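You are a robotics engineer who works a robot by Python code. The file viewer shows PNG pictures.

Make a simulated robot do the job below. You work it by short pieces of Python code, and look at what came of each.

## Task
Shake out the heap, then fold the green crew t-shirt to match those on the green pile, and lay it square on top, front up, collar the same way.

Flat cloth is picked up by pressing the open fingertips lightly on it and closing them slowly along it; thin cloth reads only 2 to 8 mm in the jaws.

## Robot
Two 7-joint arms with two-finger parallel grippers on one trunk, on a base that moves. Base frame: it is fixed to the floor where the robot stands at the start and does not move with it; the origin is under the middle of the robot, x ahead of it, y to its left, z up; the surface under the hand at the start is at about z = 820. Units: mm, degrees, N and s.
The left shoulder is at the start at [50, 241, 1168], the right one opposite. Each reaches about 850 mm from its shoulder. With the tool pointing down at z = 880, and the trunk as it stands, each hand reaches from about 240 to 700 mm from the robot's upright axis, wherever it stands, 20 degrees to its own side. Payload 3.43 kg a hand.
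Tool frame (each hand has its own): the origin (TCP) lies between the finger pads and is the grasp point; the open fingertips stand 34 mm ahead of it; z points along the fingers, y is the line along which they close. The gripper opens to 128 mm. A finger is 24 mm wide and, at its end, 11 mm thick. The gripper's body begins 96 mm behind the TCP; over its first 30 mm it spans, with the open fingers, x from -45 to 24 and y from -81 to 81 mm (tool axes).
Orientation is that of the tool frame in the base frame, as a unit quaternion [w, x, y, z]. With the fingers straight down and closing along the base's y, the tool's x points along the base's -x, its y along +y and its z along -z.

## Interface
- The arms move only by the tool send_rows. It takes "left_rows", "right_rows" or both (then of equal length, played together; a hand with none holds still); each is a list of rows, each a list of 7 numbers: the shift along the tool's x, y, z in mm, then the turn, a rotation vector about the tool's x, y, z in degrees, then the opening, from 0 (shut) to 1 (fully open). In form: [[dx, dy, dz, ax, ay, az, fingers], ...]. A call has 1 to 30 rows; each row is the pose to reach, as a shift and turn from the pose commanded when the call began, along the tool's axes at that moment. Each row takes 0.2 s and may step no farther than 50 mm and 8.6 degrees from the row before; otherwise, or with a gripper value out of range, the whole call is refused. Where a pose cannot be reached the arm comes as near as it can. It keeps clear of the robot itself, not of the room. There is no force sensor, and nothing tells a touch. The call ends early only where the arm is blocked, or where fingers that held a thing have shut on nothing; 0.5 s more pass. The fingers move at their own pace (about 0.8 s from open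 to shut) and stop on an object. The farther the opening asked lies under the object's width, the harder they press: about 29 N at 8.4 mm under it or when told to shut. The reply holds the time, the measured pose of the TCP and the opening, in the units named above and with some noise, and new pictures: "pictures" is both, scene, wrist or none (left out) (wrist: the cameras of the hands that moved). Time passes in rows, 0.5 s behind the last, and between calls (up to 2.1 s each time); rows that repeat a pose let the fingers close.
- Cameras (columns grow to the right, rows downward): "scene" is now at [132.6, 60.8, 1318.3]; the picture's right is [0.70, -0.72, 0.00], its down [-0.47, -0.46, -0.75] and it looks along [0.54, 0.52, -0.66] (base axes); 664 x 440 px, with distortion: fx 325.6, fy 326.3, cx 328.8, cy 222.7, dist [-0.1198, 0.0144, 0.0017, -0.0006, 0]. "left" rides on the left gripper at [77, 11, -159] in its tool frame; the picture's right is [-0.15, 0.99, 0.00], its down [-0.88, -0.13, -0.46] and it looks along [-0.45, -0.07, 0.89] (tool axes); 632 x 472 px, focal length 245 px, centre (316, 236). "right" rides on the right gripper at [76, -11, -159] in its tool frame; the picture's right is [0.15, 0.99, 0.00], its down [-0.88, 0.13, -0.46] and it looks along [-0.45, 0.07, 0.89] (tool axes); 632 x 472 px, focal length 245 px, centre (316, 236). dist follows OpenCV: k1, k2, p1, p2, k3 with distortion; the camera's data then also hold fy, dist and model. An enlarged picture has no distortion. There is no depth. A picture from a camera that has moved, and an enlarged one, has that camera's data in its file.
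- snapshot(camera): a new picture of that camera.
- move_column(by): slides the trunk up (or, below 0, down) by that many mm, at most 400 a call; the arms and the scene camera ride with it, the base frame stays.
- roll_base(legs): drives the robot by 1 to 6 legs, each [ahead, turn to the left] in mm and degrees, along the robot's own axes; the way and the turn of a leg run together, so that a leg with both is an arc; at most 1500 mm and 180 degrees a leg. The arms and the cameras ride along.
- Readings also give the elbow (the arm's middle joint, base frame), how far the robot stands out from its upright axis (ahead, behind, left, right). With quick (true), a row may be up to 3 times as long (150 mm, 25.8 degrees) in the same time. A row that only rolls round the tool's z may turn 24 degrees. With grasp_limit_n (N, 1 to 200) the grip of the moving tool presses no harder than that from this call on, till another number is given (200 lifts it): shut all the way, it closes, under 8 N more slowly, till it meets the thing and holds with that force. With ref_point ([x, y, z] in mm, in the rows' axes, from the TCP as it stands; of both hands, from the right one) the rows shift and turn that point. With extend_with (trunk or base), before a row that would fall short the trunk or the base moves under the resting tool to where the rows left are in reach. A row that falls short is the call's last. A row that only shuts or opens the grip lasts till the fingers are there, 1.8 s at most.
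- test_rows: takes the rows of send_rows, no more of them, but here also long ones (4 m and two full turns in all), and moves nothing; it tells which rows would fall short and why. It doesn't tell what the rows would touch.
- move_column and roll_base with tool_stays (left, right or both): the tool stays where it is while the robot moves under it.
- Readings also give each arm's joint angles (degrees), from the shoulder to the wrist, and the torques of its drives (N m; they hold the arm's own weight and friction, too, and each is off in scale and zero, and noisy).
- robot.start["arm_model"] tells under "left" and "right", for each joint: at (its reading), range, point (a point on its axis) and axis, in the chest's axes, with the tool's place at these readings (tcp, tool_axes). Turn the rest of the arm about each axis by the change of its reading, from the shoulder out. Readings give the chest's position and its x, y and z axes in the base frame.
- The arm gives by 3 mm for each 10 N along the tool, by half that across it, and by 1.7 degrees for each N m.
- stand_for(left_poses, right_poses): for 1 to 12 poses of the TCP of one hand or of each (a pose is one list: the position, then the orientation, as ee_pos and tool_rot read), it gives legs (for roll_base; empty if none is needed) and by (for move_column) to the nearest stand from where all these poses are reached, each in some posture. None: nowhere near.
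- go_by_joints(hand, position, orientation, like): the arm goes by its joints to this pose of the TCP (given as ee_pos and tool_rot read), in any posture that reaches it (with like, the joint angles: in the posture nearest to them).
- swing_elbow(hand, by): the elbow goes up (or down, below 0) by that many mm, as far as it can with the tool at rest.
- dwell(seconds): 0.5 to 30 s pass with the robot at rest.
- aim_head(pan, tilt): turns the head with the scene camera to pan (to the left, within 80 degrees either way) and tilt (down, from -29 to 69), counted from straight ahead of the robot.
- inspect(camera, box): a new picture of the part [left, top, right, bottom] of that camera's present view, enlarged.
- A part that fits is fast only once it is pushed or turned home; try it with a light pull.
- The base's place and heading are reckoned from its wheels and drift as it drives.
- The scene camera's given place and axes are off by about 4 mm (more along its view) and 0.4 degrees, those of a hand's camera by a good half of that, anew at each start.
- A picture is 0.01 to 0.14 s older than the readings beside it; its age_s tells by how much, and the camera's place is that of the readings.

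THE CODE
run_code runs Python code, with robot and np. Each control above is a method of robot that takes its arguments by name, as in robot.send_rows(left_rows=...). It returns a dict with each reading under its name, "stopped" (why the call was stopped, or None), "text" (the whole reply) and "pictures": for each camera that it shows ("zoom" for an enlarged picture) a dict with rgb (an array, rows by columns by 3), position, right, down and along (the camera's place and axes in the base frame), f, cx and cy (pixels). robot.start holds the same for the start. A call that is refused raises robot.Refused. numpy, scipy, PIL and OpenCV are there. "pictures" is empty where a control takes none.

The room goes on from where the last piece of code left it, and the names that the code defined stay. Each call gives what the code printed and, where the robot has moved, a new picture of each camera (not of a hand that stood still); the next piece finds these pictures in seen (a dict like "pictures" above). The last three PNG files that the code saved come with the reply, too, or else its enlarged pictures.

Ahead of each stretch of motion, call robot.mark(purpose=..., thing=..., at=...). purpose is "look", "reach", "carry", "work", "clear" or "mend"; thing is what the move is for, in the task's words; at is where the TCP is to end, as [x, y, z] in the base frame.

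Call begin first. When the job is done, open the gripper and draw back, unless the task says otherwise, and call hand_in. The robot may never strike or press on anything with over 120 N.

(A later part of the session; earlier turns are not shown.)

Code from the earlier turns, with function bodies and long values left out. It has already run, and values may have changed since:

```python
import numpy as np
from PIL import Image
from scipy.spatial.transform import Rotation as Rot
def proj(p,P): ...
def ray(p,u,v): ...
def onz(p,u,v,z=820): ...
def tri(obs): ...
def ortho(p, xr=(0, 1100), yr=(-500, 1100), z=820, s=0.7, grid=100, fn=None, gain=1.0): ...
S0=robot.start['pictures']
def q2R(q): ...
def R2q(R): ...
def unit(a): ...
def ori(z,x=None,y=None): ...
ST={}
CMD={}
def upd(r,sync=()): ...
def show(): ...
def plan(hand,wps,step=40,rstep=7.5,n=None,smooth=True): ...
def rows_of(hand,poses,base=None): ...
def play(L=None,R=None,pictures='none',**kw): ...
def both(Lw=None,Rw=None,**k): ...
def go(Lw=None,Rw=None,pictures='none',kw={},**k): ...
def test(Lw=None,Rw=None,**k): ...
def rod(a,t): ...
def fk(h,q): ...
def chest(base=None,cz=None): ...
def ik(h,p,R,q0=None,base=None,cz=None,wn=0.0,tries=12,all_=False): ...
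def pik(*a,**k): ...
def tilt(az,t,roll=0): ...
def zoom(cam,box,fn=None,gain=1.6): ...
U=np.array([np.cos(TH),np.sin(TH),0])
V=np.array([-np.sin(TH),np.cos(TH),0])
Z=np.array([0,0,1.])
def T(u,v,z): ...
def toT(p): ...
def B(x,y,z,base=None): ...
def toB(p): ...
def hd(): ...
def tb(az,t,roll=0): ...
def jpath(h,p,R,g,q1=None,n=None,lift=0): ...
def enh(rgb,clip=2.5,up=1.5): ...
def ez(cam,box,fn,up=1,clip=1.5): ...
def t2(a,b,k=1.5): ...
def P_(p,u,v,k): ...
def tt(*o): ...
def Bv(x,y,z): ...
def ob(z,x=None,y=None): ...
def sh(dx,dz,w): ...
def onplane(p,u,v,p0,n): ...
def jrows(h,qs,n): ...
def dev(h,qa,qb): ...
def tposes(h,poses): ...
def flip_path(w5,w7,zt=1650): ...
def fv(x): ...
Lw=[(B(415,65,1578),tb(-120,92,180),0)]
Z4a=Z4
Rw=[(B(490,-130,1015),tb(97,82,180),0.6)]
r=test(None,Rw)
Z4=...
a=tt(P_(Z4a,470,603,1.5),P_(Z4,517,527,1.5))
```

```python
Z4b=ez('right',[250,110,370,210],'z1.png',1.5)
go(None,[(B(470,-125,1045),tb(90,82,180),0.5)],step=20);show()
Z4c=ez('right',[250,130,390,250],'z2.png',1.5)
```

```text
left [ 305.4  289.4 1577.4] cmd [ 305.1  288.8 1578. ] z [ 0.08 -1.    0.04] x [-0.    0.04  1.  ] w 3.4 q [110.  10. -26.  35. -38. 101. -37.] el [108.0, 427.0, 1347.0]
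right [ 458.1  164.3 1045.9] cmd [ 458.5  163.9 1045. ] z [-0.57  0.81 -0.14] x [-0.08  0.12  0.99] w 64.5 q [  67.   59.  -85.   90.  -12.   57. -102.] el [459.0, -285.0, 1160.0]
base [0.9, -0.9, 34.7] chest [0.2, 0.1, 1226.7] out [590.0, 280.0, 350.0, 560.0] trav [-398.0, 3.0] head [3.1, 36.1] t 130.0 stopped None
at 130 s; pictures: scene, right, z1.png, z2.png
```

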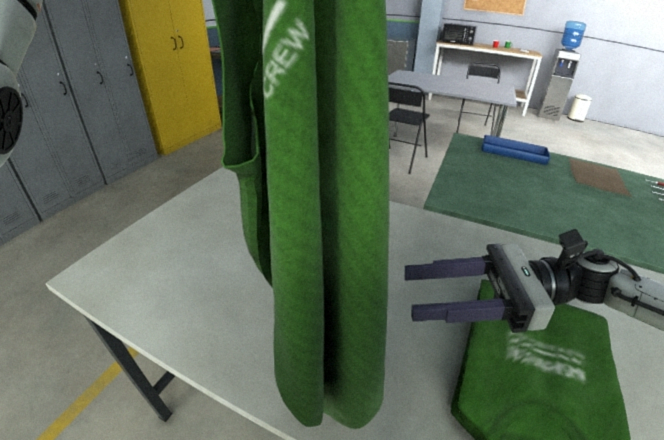

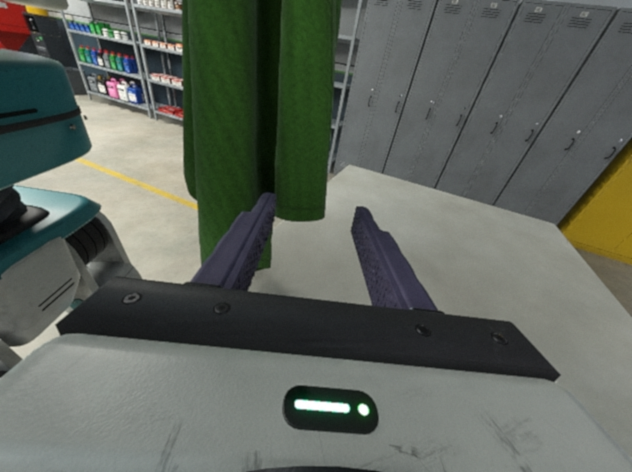

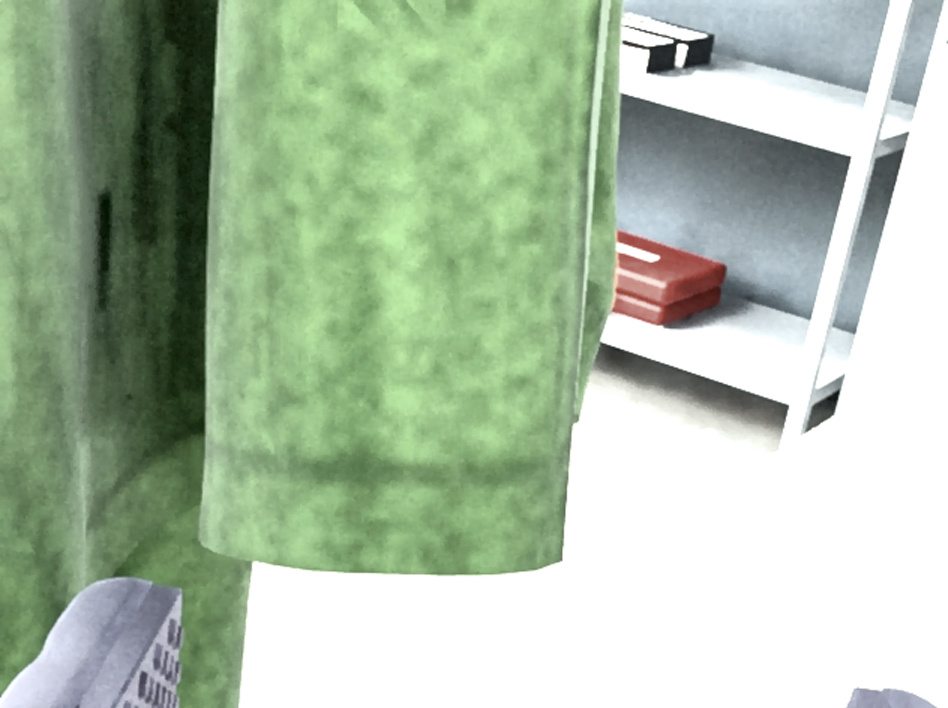

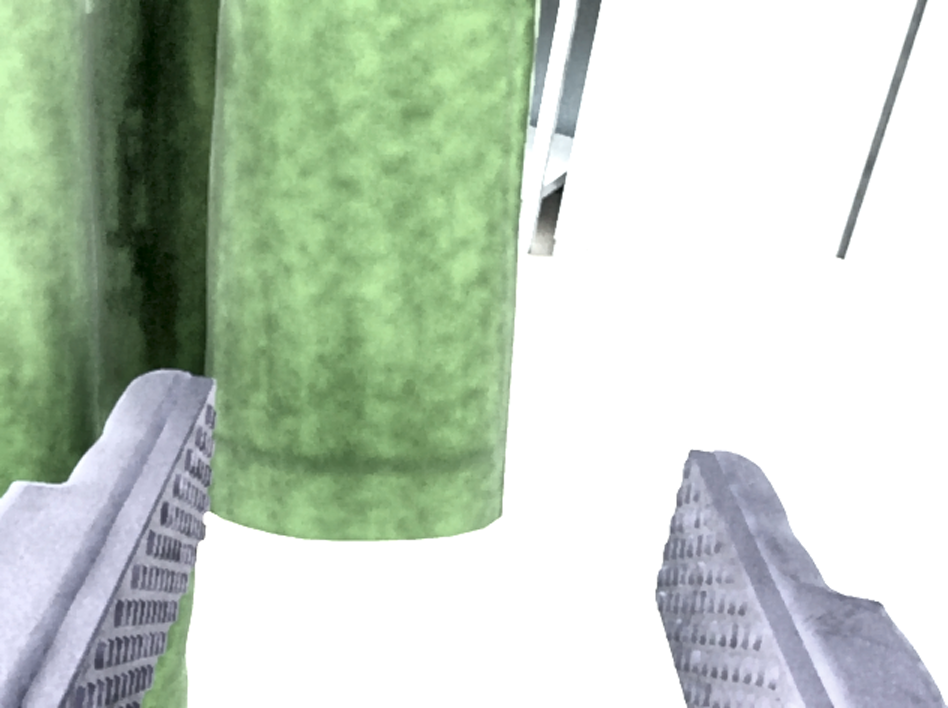

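```python
a=tt(P_(Z4b,562,560,1.5),P_(Z4c,501,515,1.5))
b=tt(P_(Z4b,200,542,1.5),P_(Z4c,206,511,1.5))
m=tt(P_(Z4b,400,574,1.5),P_(Z4c,360,541,1.5))
m=tt(P_(Z4b,400,476,1.5),P_(Z4c,360,465,1.5))
```

```text
[ 483.  -34. 1007.] [0.4 0.4]
[427. -32. 997.] [0.2 0.2]
[459. -36. 999.] [1.8 1.8]
[ 457.  -33. 1013.] [1.5 1.5]
at 130 s; pictures: none, as the robot has not moved
```

```python
az=126;d=np.array([np.cos(np.radians(az)),np.sin(np.radians(az))]);c=np.array([d[1],-d[0]])
E=np.array([484,-33]);ctr=E+c*(-18);tc=ctr+d*(27-34)
Rr=tb(az,84,180)
Rw=[(B(*(tc-d*55),1036),Rr,0.5),(B(*tc,1031),Rr,0.5)]
r=test(None,Rw)
if 'would fall short' not in r['text']:
    robot.mark(purpose='reach',thing='hem corner of the t-shirt',at=Rw[-1][0].tolist())
    go(None,Rw,step=20);show()
    Z4c=ez('right',[230,130,410,270],'z2.png',1.5)
```

```text
right hand would fall short: row 6 (row 6: joint 6 at its end (1 is at the shoulder); short by 5.0 mm and 1.0 degrees; another posture of the arm reaches the last pose; with extend_with the robot looks for a place from which the rows are in reach)
at 130 s; pictures: scene
```

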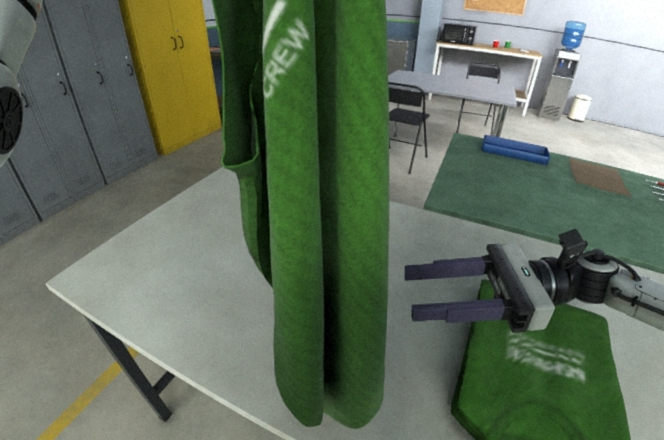

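```python
az=120;d=np.array([np.cos(np.radians(az)),np.sin(np.radians(az))]);c=np.array([d[1],-d[0]])
E=np.array([484,-33]);ctr=E+c*(-20);tc=ctr+d*(26-34)
Rr=tb(az,84,180)
Rw=[(B(*(tc-d*45),1035),tb(az-5,84,180),0.5),(B(*tc,1031),Rr,0.5)]
r=test(None,Rw)
if 'would fall short' not in r['text']:
    robot.mark(purpose='reach',thing='hem corner of the t-shirt',at=Rw[-1][0].tolist())
    go(None,Rw,step=20);show()
    Z4c=ez('right',[230,130,410,270],'z2.png',1.5)
```

```text
every row is in reach
left [ 305.3  289.1 1577.5] cmd [ 305.1  288.8 1578. ] z [ 0.08 -1.    0.04] x [-0.    0.04  1.  ] w 3.4 q [110.  10. -26.  35. -38. 101. -37.] el [108.0, 427.0, 1347.0]
right [ 415.3  226.  1031.6] cmd [ 416.3  226.  1031. ] z [-0.9   0.42 -0.1 ] x [-0.09  0.04  0.99] w 64.5 q [  72.   27.  -88.   53.  -16.   92. -106.] el [472.0, -118.0, 1138.0]
base [0.9, -0.9, 34.7] chest [0.1, -0.1, 1226.5] out [640.0, 280.0, 350.0, 420.0] trav [-398.0, 3.0] head [3.1, 36.1] t 132.2 stopped None
at 132 s; pictures: scene, right, z2.png
```

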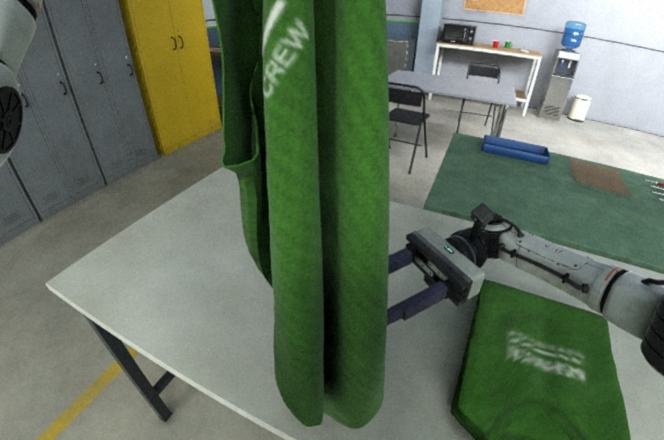

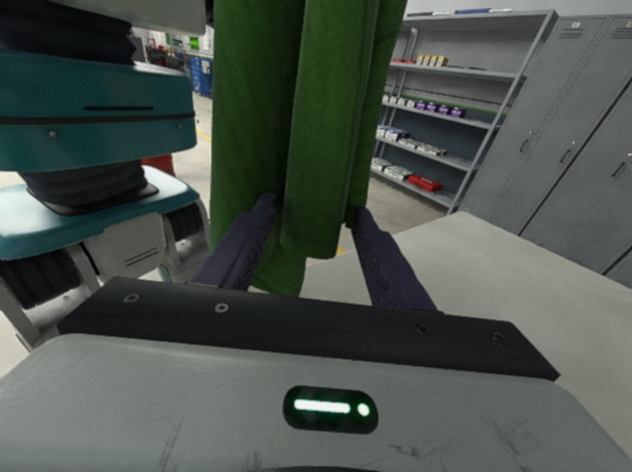

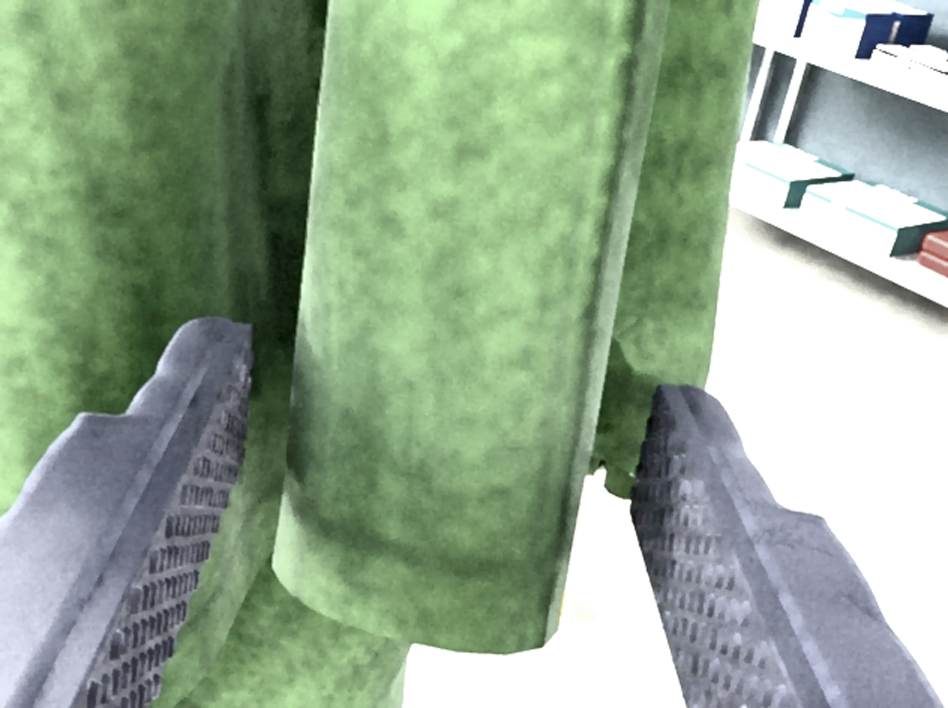

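```python
show()
p,R,g=CMD['right'];pp=B(*(tc+d*4),1030)
play(R=[(p+(pp-p)*min(1,(i+1)/2),R,x) for i,x in enumerate((0.4,0.28,0.17,0.08,0,0))]);show()
Z4c=ez('right',[230,130,410,270],'z2.png',1.5)
```

```text
left [ 305.3  289.1 1577.5] cmd [ 305.1  288.8 1578. ] z [ 0.08 -1.    0.04] x [-0.    0.04  1.  ] w 3.4 q [110.  10. -26.  35. -38. 101. -37.] el [108.0, 427.0, 1347.0]
right [ 415.3  226.  1031.6] cmd [ 416.3  226.  1031. ] z [-0.9   0.42 -0.1 ] x [-0.09  0.04  0.99] w 64.5 q [  72.   27.  -88.   53.  -16.   92. -106.] el [472.0, -118.0, 1138.0]
base [0.9, -0.9, 34.7] chest [0.1, -0.1, 1226.5] out [640.0, 280.0, 350.0, 420.0] trav [-398.0, 3.0] head [3.1, 36.1] t 132.2 stopped None
left [ 305.3  289.3 1577.5] cmd [ 305.1  288.8 1578. ] z [ 0.08 -1.    0.04] x [-0.    0.04  1.  ] w 3.4 q [110.  10. -26.  35. -38. 101. -37.] el [108.0, 427.0, 1347.0]
right [ 412.5  228.  1030.4] cmd [ 412.7  227.7 1030. ] z [-0.9   0.42 -0.1 ] x [-0.09  0.04  0.99] w 2.7 q [  72.   27.  -88.   53.  -16.   91. -106.] el [471.0, -118.0, 1137.0]
base [0.9, -0.9, 34.7] chest [0.1, 0.0, 1226.5] out [640.0, 280.0, 350.0, 420.0] trav [-398.0, 3.0] head [3.1, 36.1] t 135.5 stopped None
at 136 s; pictures: scene, right, z2.png
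```

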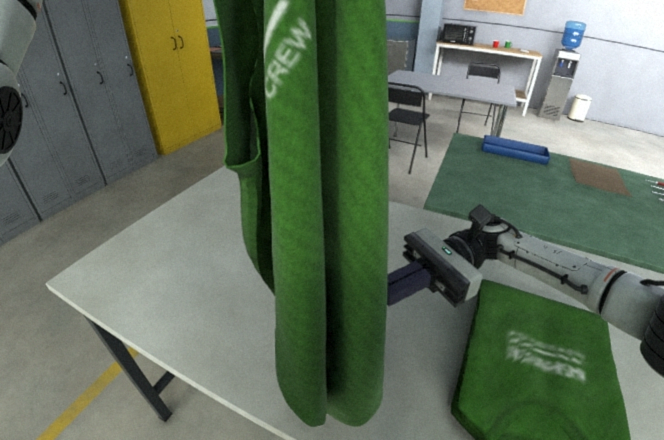

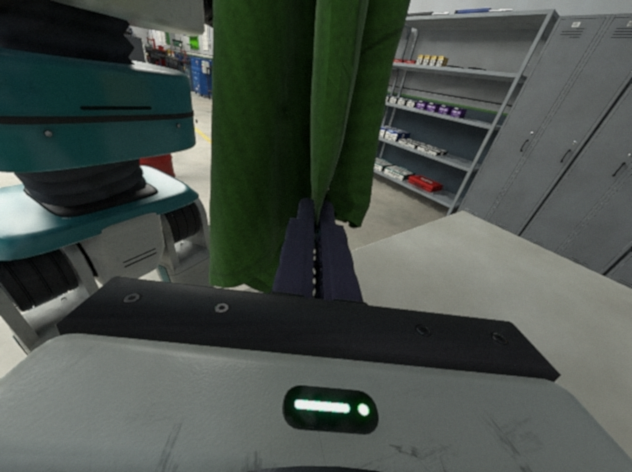

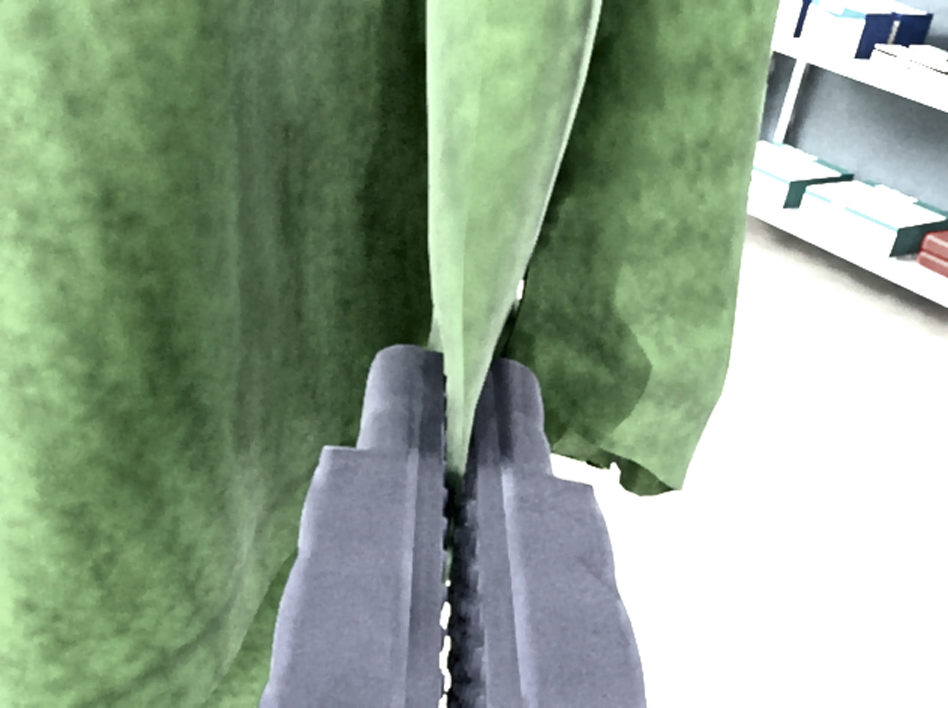

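```python
RLs=ob((0.42,-0.88,-0.2),x=(0,0,1));RRs=ob((0.8,0.25,-0.5),x=(-0.2,1,0.1))
Lw=[(B(500,170,1570),tb(-92,86,180),0),(B(590,275,1500),RLs,0)]
Rw=[(B(540,-190,1230),ob((0.3,0.85,-0.4),x=(-0.3,0.4,0.85)),0),(B(600,-285,1490),RRs,0)]
print(ik('left',Lw[-1][0],RLs,q0=ST['left_joint angles']))
o=ik('right',Rw[0][0],Rw[0][1],q0=ST['right_joint angles']);print(o);print(ik('right',Rw[-1][0],RRs,q0=o[2]))
r=test(Lw,Rw)
L,R=both(Lw,Rw);print([int(np.linalg.norm(a[0]+a[1].apply([0,0,34])-b[0])) for a,b in zip(L,R)])
```

```text
(0.0, 27.67647289362, array([118.16008346,  38.57586765, -63.32735422,  32.97850848,
       -46.40295386,  87.32352711, -46.17925937]), array([ -18.55189204,  498.96363996, 1354.1687527 ]))
(0.0, 53.018813110632834, array([ 82.93797926,  62.03040828, -62.09418871,  90.98118689,
       -48.23363652,  61.83844755, -70.96431215]), array([ 462.45448615, -295.73514003, 1215.930399  ]))
(0.0, 34.14331933303076, array([129.07482939,  42.8385284 , -74.92708319,  65.50768843,
       -89.42007936,  80.85668067, -71.42648166]), array([ 441.58882237, -226.327893  , 1382.09508634]))
every row is in reach
[542, 527, 513, 500, 490, 481, 475, 470, 467, 465, 466, 469, 474, 483, 495, 511, 529]
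at 136 s; pictures: scene
```

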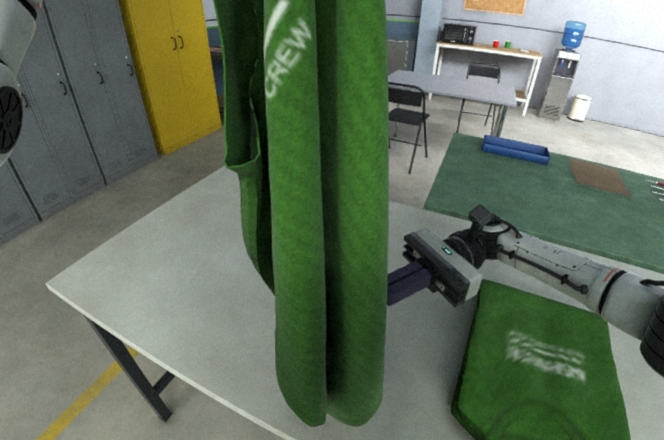

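```python
robot.mark(purpose='work',thing='spread the t-shirt between both hands',at=Rw[-1][0].tolist())
Lw[-1]=(B(590,285,1500),RLs,0);Rw[-1]=(B(600,-290,1495),RRs,0)
go(Lw,Rw);upd(robot.aim_head(pan=0,tilt=15));upd(robot.dwell(seconds=0.8));show()
pS=robot.snapshot(camera='scene')['pictures']['scene']
Image.fromarray(enh(pS['rgb'],1.5,1.6)).save('z1.png')
```

```text
left [ 324.3  569.8 1499.3] cmd [ 323.7  569.3 1500. ] z [ 0.85 -0.49 -0.2 ] x [ 0.17 -0.1   0.98] w 3.4 q [115.  35. -43.  28. -64.  94. -46.] el [-0.0, 495.0, 1349.0]
right [ 659.   101.8 1494.6] cmd [ 659.3  102.2 1495. ] z [ 0.53  0.68 -0.51] x [-0.74  0.66  0.12] w 2.9 q [138.  43. -92.  64. -78.  75. -73.] el [423.0, -242.0, 1404.0]
base [0.9, -0.9, 34.7] chest [0.1, 0.0, 1226.2] out [640.0, 280.0, 540.0, 500.0] trav [-398.0, 3.0] head [0.0, 15.1] t 142.1 stopped None
at 142 s; pictures: scene, right, left, z1.png
```

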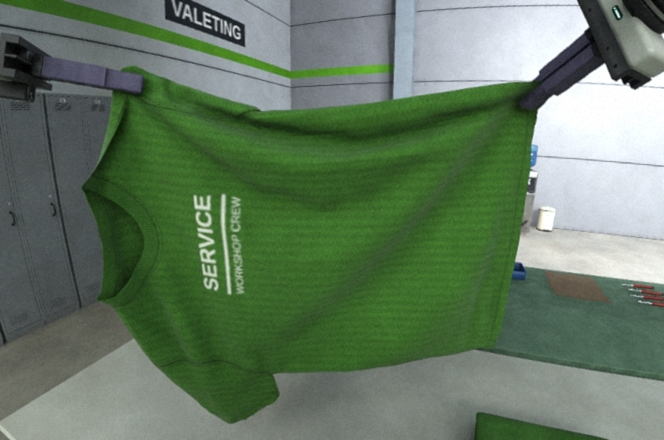

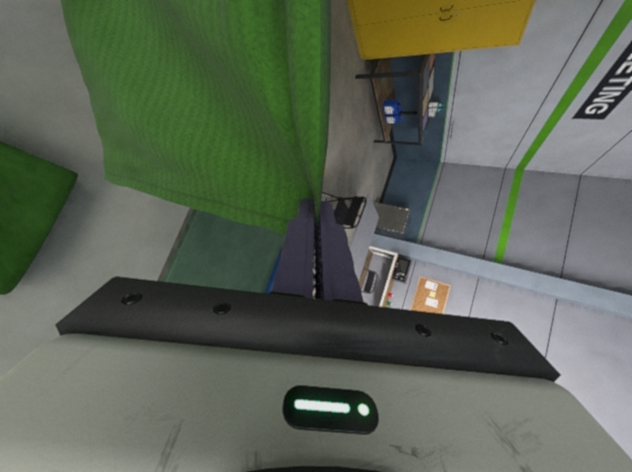

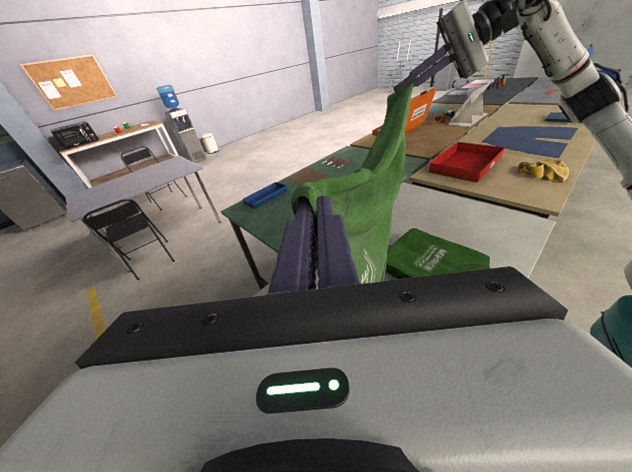

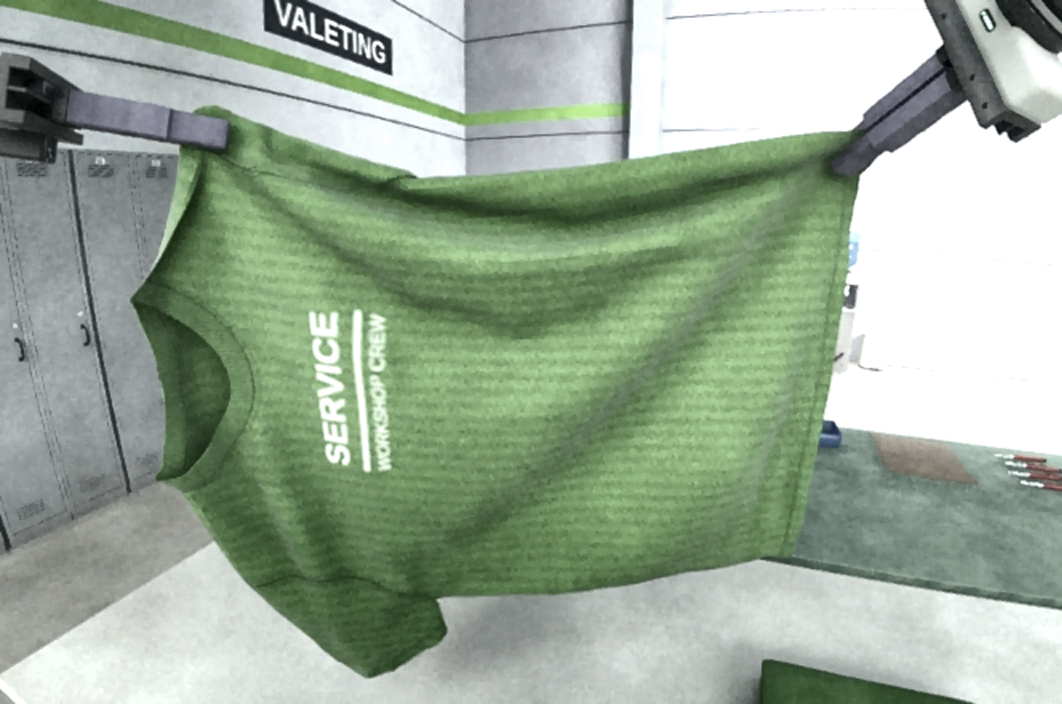

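```python
n=Bv(1,0,0)
for nm,(u,v) in dict(tipL=(228,137),shB=(180,148),colB=(133,298),colA=(160,481),neck=(232,385),shA=(247,583),slA1=(368,677),slA2=(447,630),armA=(438,599),hemA=(796,555),tipR=(836,168),hemB=(862,130),armB=(412,180),pr1=(358,311),pr2=(367,471)).items():
    print(nm,np.round(toB(onplane(pS,u/1.6,v/1.6,B(610,0,0),n))))
tt(P_(pS,796,555,1.6),(seen['right'],105,180))
print('tips',toB(CMD['left'][0]+CMD['left'][1].apply([0,0,34])),toB(CMD['right'][0]+CMD['right'][1].apply([0,0,34])))
Z1=ez('scene',[70,40,290,190],'z1.png',1.5)
Z2=ez('left',[250,120,450,290],'z2.png',1.5)
Z3=ez('scene',[470,50,590,140],'z3.png',1.2)
```

```text
tipL [ 610.  252. 1491.]
shB [ 610.  298. 1485.]
colB [ 610.  364. 1356.]
colA [ 610.  374. 1170.]
neck [ 610.  276. 1273.]
shA [ 610.  300. 1050.]
slA1 [610. 181. 925.]
slA2 [610.  86. 998.]
armA [ 610.   93. 1039.]
hemA [ 610. -279. 1087.]
tipR [ 610. -262. 1466.]
hemB [ 610. -284. 1499.]
armB [ 610.   96. 1450.]
pr1 [ 610.  148. 1341.]
pr2 [ 610.  153. 1187.]
[ 643. -303. 1061.] [2.8 2.8]
tips [ 604.34614475  254.941411   1493.1685025 ] [ 627.86996427 -281.29063617 1477.58127233]
at 142 s; pictures: z1.png, z2.png, z3.png
```

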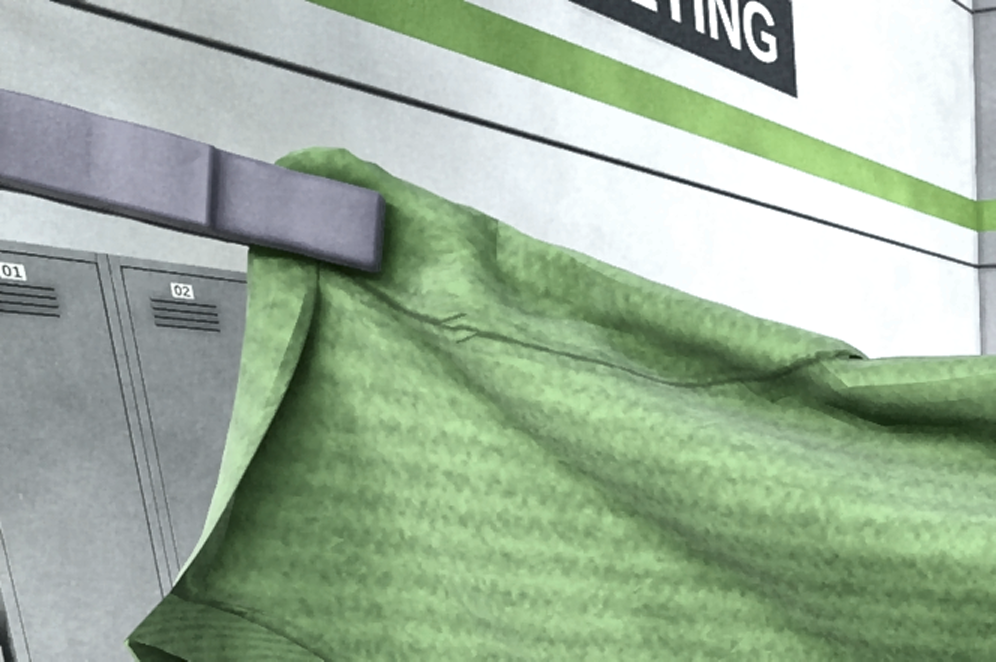

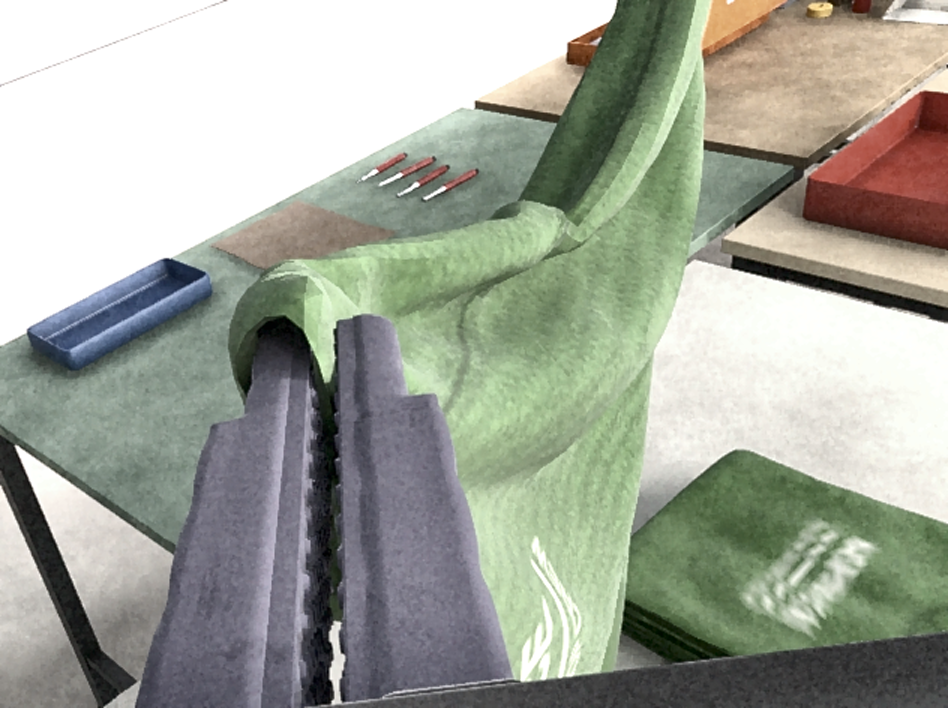

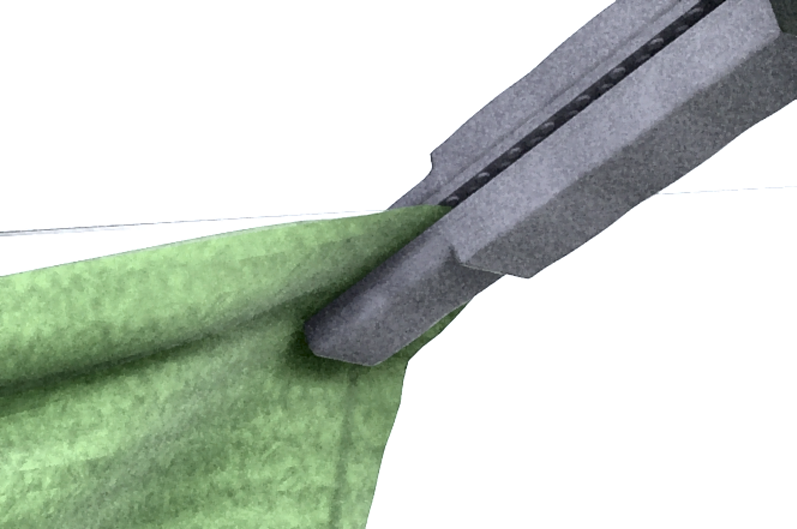

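```python
def camR(p,R):
    c=S0['right'];p0=np.array(robot.start['right_ee_pos']);R0=q2R(robot.start['right_tool_rot']);M=R*R0.inv()
    return dict(position=np.array(p)+M.apply(c['position']-p0),right=M.apply(c['right']),down=M.apply(c['down']),along=M.apply(c['along']),f=c['f'],cx=316,cy=236)
cA=camR((412.5,228,1030.4),tb(120,84,180));cB=camR((476.3,171.5,1015.6),tb(97,82,180));cC=camR((589.8,78.5,1090.4),tb(92,80,180));cD=camR((458.1,164.3,1045.9),tb(90,82,180))
print('pelvis plate far corner');tt((cA,198,192),(cB,123,184),(cC,132,184),(cD,99,205))
print('torso lower far corner');tt((cA,195,146),(cB,115,131),(cC,130,144),(cD,89,152))
print('hip outer');tt((cA,204,210),(cB,131,203),(cC,138,200),(cD,106,222))
print('pelvis near corner z850',toB(onz(cA,0,258,850)),toB(onz(cA,0,258,830)))
# laying poses from the planned stand
bs=T(80,400,0);base=[bs[0],bs[1],12.1]
def Tv(x,y,z): return U*x+V*y+Z*z
def ot(z,x=None,y=None): return ori(Tv(*z),x=None if x is None else Tv(*x),y=None if y is None else Tv(*y))
for nm,h,pos,R in(('L start','left',(850,675,1400),ot((0.72,-0.68,-0.05),x=(0,0,1))),('R start','right',(850,100,1395),ot((0.95,0.15,-0.25),x=(-0.2,1,0))),
                  ('L mid','left',(620,680,1150),ot((0.3,-0.9,-0.3),x=(0,0,1))),('R mid','right',(620,100,1150),ot((0.6,0.1,-0.8),x=(0,1,0))),
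                  ('L end','left',(440,680,870),ot((0,-0.8,-0.6),x=(1,-0.2,0.3))),('R end','right',(440,100,875),ot((-0.25,0.2,-0.95),x=(0,1,0)))):
    o=ik(h,T(*pos),R,q0=ST[h+'_joint angles'],base=base,cz=1226);print(nm,o[0],round(o[1]),o[2].round(),toT(o[3]).round())
```

```text
pelvis plate far corner
[ 47. 160. 847.] [6.9 4.2 4.1 2.4]
torso lower far corner
[ 99. 128. 971.] [6.9 3.9 4.8 1.8]
hip outer
[ 23. 189. 780.] [5.1 3.8 5.7 4.4]
pelvis near corner z850 [  51.53101425 -159.22951784  850.        ] [  16.18608168 -157.57113704  830.        ]
L start 0.1 8 [106.  23. -55.  10. -54.  62. -65.] [ 408.  745. 1317.]
R start 0.0 56 [ 110.   38.  -80.   58. -106.   44.  -74.] [ 370.  -17. 1317.]
L mid 0.0 49 [ 66.  69. -59.  81. -33.  66. -73.] [ 252.  924. 1184.]
R mid 0.0 32 [ 101.   67.  -82.  112. -101.   75.  -46.] [ 266. -119. 1255.]
L end 0.0 49 [ 28.  76. -57.  95. -46.  60. -32.] [ 183.  938. 1151.]
R end 0.0 35 [ 69.  66. -88. 105. -84.  80. -53.] [ 264. -117. 1177.]
at 142 s; pictures: none, as the robot has not moved
```

```python
robot.mark(purpose='carry',thing='t-shirt to the free part of the table',at=T(700,680,1500).tolist())
r=robot.roll_base(legs=[[0,67.4],[290,0],[173,-90]]);upd(r,('left','right'));show()
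print(toT(np.array([*ST['robot x, y, heading'][:2],0])),toT(CMD['left'][0]),toT(CMD['right'][0]))
```

```text
left [ 537.2  825.2 1499.6] cmd [ 537.2  825.2 1499.6] z [ 0.61 -0.77 -0.2 ] x [ 0.12 -0.16  0.98] w 3.4 q [114.  35. -43.  30. -64.  93. -45.] el [207.0, 879.0, 1347.0]
right [ 674.   266.4 1494.9] cmd [ 674.   266.4 1494.9] z [ 0.74  0.44 -0.51] x [-0.44  0.89  0.12] w 2.9 q [138.  43. -91.  63. -78.  75. -74.] el [327.0, 37.0, 1405.1]
base [22.5, 415.4, 12.6] chest [24.1, 417.5, 1226.2] out [640.0, 280.0, 540.0, 500.0] trav [-397.0, 4.0] head [0.0, 15.1] t 151.3 stopped None
[109.07567386 401.45473888   0.        ] [ 698.24239289  694.25963498 1499.6       ] [ 714.86828673  119.19854288 1494.9       ]
at 152 s; pictures: scene, right, left
```

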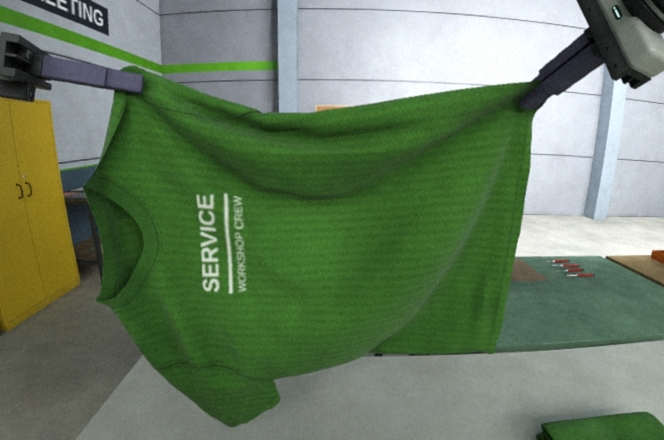

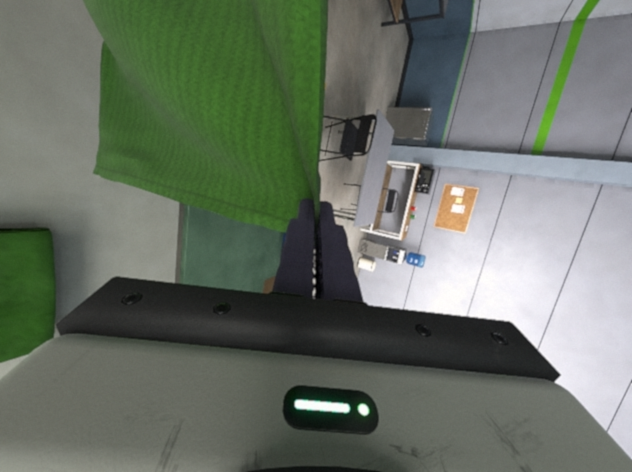

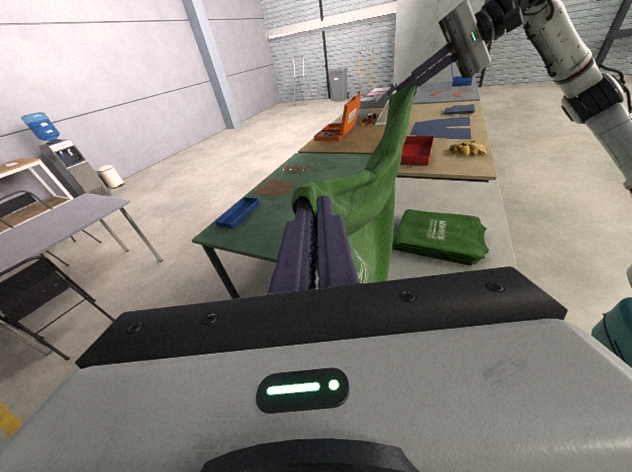

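```python
def tipw(u,v,z,R,g=0): return (T(u,v,z)-R.apply([0,0,34]),R,g)
def tips():
    return [toT(np.array(ST[h+'_ee_pos'])+q2R(ST[h+'_tool_rot']).apply([0,0,34])).round(1) for h in('left','right')]
print(tips(),ST['left_joint torques'],ST['right_joint torques'])
RL0=ot((0.66,-0.75,-0.08),x=(0,0,1));RR0=ot((0.85,0.2,-0.48),x=(-0.2,1,0))
Lw=[tipw(885,664,1425,RL0)];Rw=[tipw(885,112,1392,RR0)]
r=test(Lw,Rw)
if 'would fall short' not in r['text']:
    robot.mark(purpose='carry',thing='t-shirt, to lay it face down',at=Lw[0][0].tolist())
    go(Lw,Rw,step=20);upd(robot.aim_head(pan=0,tilt=28));upd(robot.dwell(seconds=1.0));show()
    print(tips(),ST['left_joint torques'],ST['right_joint torques'])
    Z1=ez('scene',[130,20,530,330],'z1.png',1.6)
```

```text
[array([ 713.1,  664.4, 1492.9]), array([ 742.6,  128.4, 1477.5])] [17.32, -2.59, 3.48, 2.14, 1.34, -0.78, -0.15] [9.4, -4.33, 4.94, -1.66, -0.05, -1.31, -0.02]
left hand would fall short: row 3, 4, 5 (row 3: the arm is stretched; short by 13.0 mm and 1.0 degrees; no clear posture reaches the last pose from here; it does with the base 100.0 mm ahead and 0.0 to the left; it does with the tool turned by [2.0, -1.0, 30.0] degrees about the base axes; with extend_with the robot looks for a place from which the rows are in reach)
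at 152 s; pictures: scene
```

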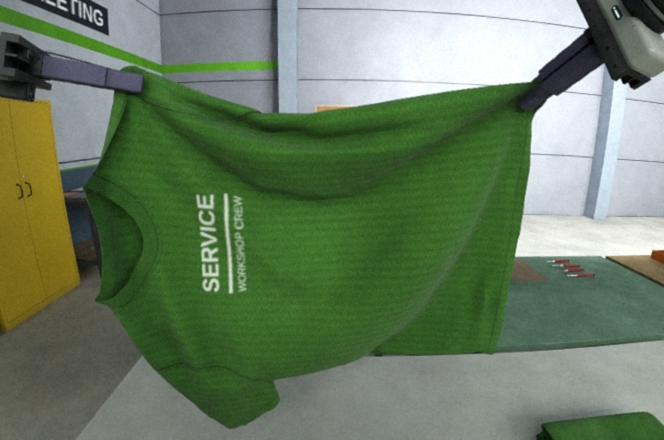

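```python
RL0=ot((0.62,-0.78,0.05),x=(0,0,1))
Lw=[tipw(850,664,1420,RL0)];Rw=[tipw(850,112,1387,RR0)]
r=test(Lw,Rw)
if 'would fall short' not in r['text']:
    robot.mark(purpose='carry',thing='t-shirt, to lay it face down',at=Lw[0][0].tolist())
    go(Lw,Rw,step=20);upd(robot.aim_head(pan=0,tilt=28));upd(robot.dwell(seconds=1.0));show()
    print(tips(),ST['left_joint torques'],ST['right_joint torques'])
    Z1=ez('scene',[130,20,530,330],'z1.png',1.6)
```

```text
every row is in reach
left [ 665.7  848.8 1418.2] cmd [ 665.7  849.  1418.3] z [ 0.77 -0.63  0.05] x [-0.04  0.03  1.  ] w 3.4 q [ 96.  31. -37.  30. -61.  67. -59.] el [247.0, 870.0, 1272.1]
right [ 780.4  274.9 1402.9] cmd [ 780.7  274.9 1403.4] z [ 0.8   0.37 -0.48] x [-0.42  0.91  0.02] w 2.9 q [124.  41. -94.  60. -86.  58. -80.] el [368.0, 56.0, 1365.0]
base [22.6, 415.4, 12.6] chest [24.0, 417.5, 1226.2] out [750.0, 280.0, 520.0, 490.0] trav [-397.0, 4.0] head [0.0, 27.9] t 157.0 stopped None
[array([ 850. ,  663.8, 1419.9]), array([ 849.8,  112. , 1386.7])] [20.31, 0.09, 4.38, 3.18, 1.49, -0.67, -0.08] [12.69, -2.99, 5.47, -0.87, -0.19, -1.23, -0.04]
at 157 s; pictures: scene, right, left, z1.png
```

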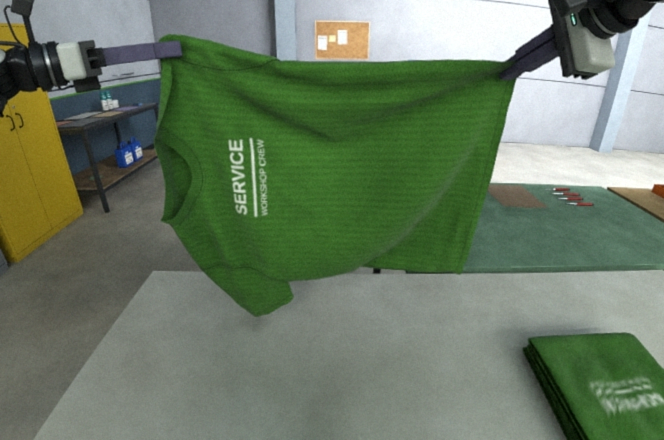

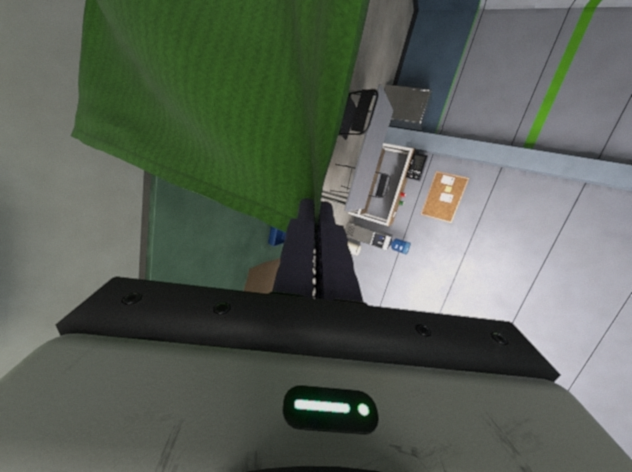

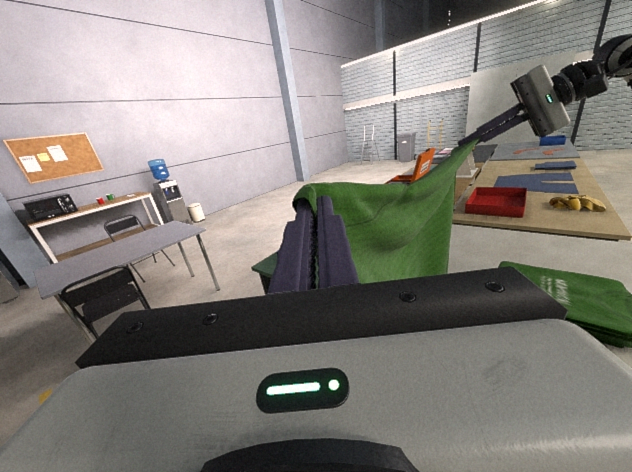

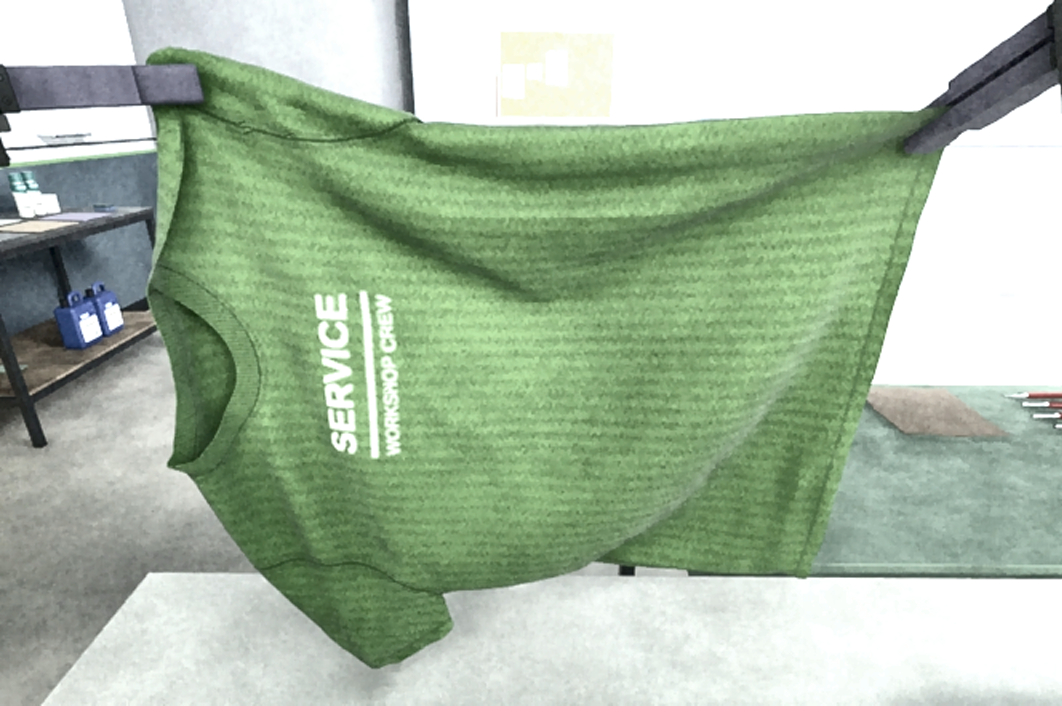

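```python
def tT(*o):
    X,e=tri(o);print(np.round(toT(X)),np.round(e,1));return X
tT(P_(Z1,806,577,1.6),(seen['right'],72,137))
for nm,(u,v) in dict(colB=(148,288),colA=(168,467),neck=(236,378),shA=(263,570),slA1=(375,668),armA=(440,593),hemA=(806,577),pr1=(363,291),pr2=(375,458),edge=(590,563)).items():
    print(nm,[np.round(toT(onplane(Z1,u/1.6,v/1.6,T(uu,0,0),U))) for uu in(800,850)])
pw=seen['scene']
print('far edge',toT(onz(pw,153,271)),toT(onz(pw,640,268)),'left edge',toT(onz(pw,35,439)),'pile',toT(onz(pw,528,337,872)))
```

```text
[857. 112. 960.] [5. 5.]
colB [array([ 800.,  707., 1277.]), array([ 850.,  735., 1265.])]
colA [array([ 800.,  730., 1120.]), array([ 850.,  761., 1093.])]
neck [array([ 800.,  653., 1203.]), array([ 850.,  677., 1185.])]
shA [array([ 800.,  666., 1008.]), array([850., 691., 971.])]
slA1 [array([800., 572., 883.]), array([850., 587., 834.])]
armA [array([800., 497., 982.]), array([850., 506., 943.])]
hemA [array([ 800.,  146., 1005.]), array([850., 121., 968.])]
pr1 [array([ 800.,  539., 1275.]), array([ 850.,  552., 1263.])]
pr2 [array([ 800.,  546., 1130.]), array([ 850.,  559., 1104.])]
edge [array([ 800.,  353., 1019.]), array([850., 348., 983.])]
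far edge [1045.28014395  952.6357467   820.        ] [1061.41514724 -626.04180223  820.        ] left edge [523.19889259 943.26580359 820.        ] pile [748.77941724 -18.68027606 872.        ]
at 157 s; pictures: none, as the robot has not moved
```

```python
def RLf(az,pitch,roll):
    # fingers toward table azimuth az, pitched down; roll>0 turns tool x away from the robot
    z=[np.cos(np.radians(az))*np.cos(np.radians(pitch)),np.sin(np.radians(az))*np.cos(np.radians(pitch)),-np.sin(np.radians(pitch))]
    return ot(z,x=(0,0,1))*Rot.from_euler('z',-roll,degrees=True)
def RRf(t,side=0.15):
    return ot((np.sin(np.radians(t)),side,-np.cos(np.radians(t))),x=(0,1,0))
print(toT(RLf(-90,0,45).apply([1,0,0])))
Lw=[tipw(836,664,1365,RLf(-53,0,0)),tipw(772,664,1308,RLf(-64,3,0)),tipw(706,664,1254,RLf(-76,6,0)),tipw(560,664,1135,RLf(-88,12,-10))]
Rw=[tipw(836,110,1342,RRf(58)),tipw(772,109,1288,RRf(54)),tipw(708,109,1236,RRf(50)),tipw(562,109,1117,RRf(42))]
r=test(Lw,Rw,step=25)
if 'would fall short' not in r['text']:
    robot.mark(purpose='carry',thing='t-shirt, laid face down on the table',at=T(430,690,900).tolist())
    go(Lw,Rw,step=25);upd(robot.aim_head(pan=0,tilt=45));show();print(tips())
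```

```text
[ 7.07106781e-01 -1.54761698e-17  7.07106781e-01]
every row is in reach
left [ 400.1  799.3 1141.9] cmd [ 400.3  798.9 1142.1] z [ 0.24 -0.95 -0.21] x [-0.12 -0.24  0.96] w 3.4 q [ 38.  63. -22.  82. -37.  89. -85.] el [60.0, 954.0, 1122.0]
right [ 505.5  214.9 1142.3] cmd [ 505.7  214.7 1142. ] z [ 0.62  0.28 -0.73] x [-0.3   0.95  0.11] w 2.7 q [ 125.   89. -103.  138. -100.   71.  -40.] el [217.0, -104.0, 1236.0]
base [22.6, 415.4, 12.6] chest [23.9, 417.5, 1226.0] out [520.0, 280.0, 580.0, 610.0] trav [-397.0, 4.0] head [0.0, 45.0] t 163.0 stopped None
[array([ 559.9,  664.4, 1134.9]), array([ 561.8,  109.1, 1117.3])]
at 163 s; pictures: scene, right, left
```

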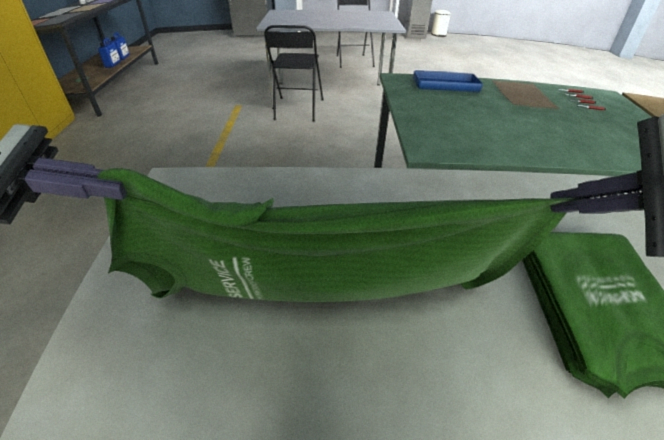

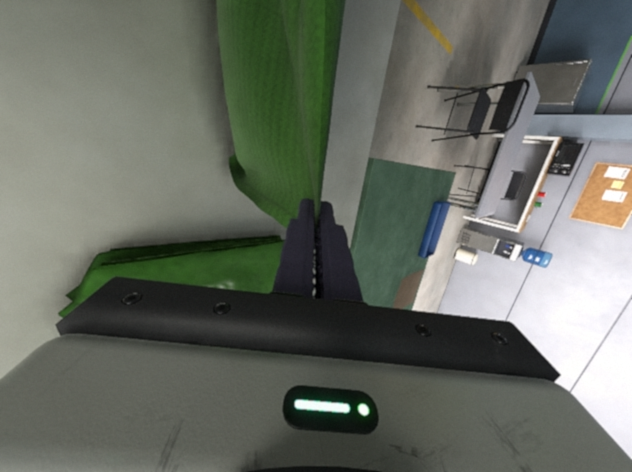

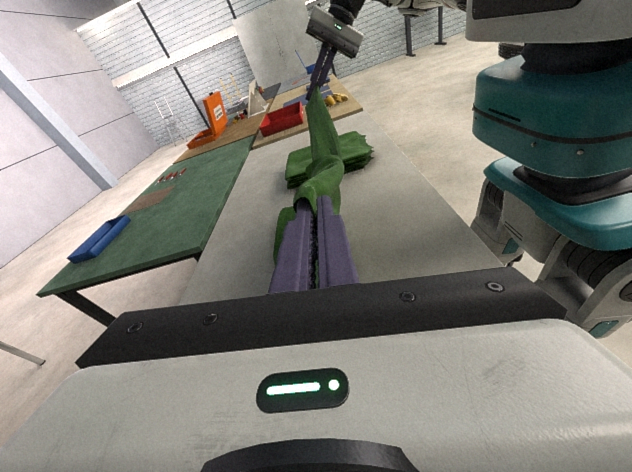

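```python
pw=seen['scene']
for nm,(u,v,z) in dict(belly=(330,302,860),belly2=(240,299,860),hem=(465,288,835),colA=(160,297,850),colB=(110,271,990)).items(): print(nm,toT(onz(pw,u,v,z)).round())
Z1=ez('scene',[90,155,320,315],'z1.png',1.5)
Z2=ez('right',[190,100,370,250],'z2.png',1.3)
Z3=ez('left',[240,130,400,290],'z3.png',1.3)
```

```text
belly [575. 407. 860.]
belly2 [578. 571. 860.]
hem [622. 140. 835.]
colA [582. 731. 850.]
colB [538. 741. 990.]
at 163 s; pictures: z1.png, z2.png, z3.png
```

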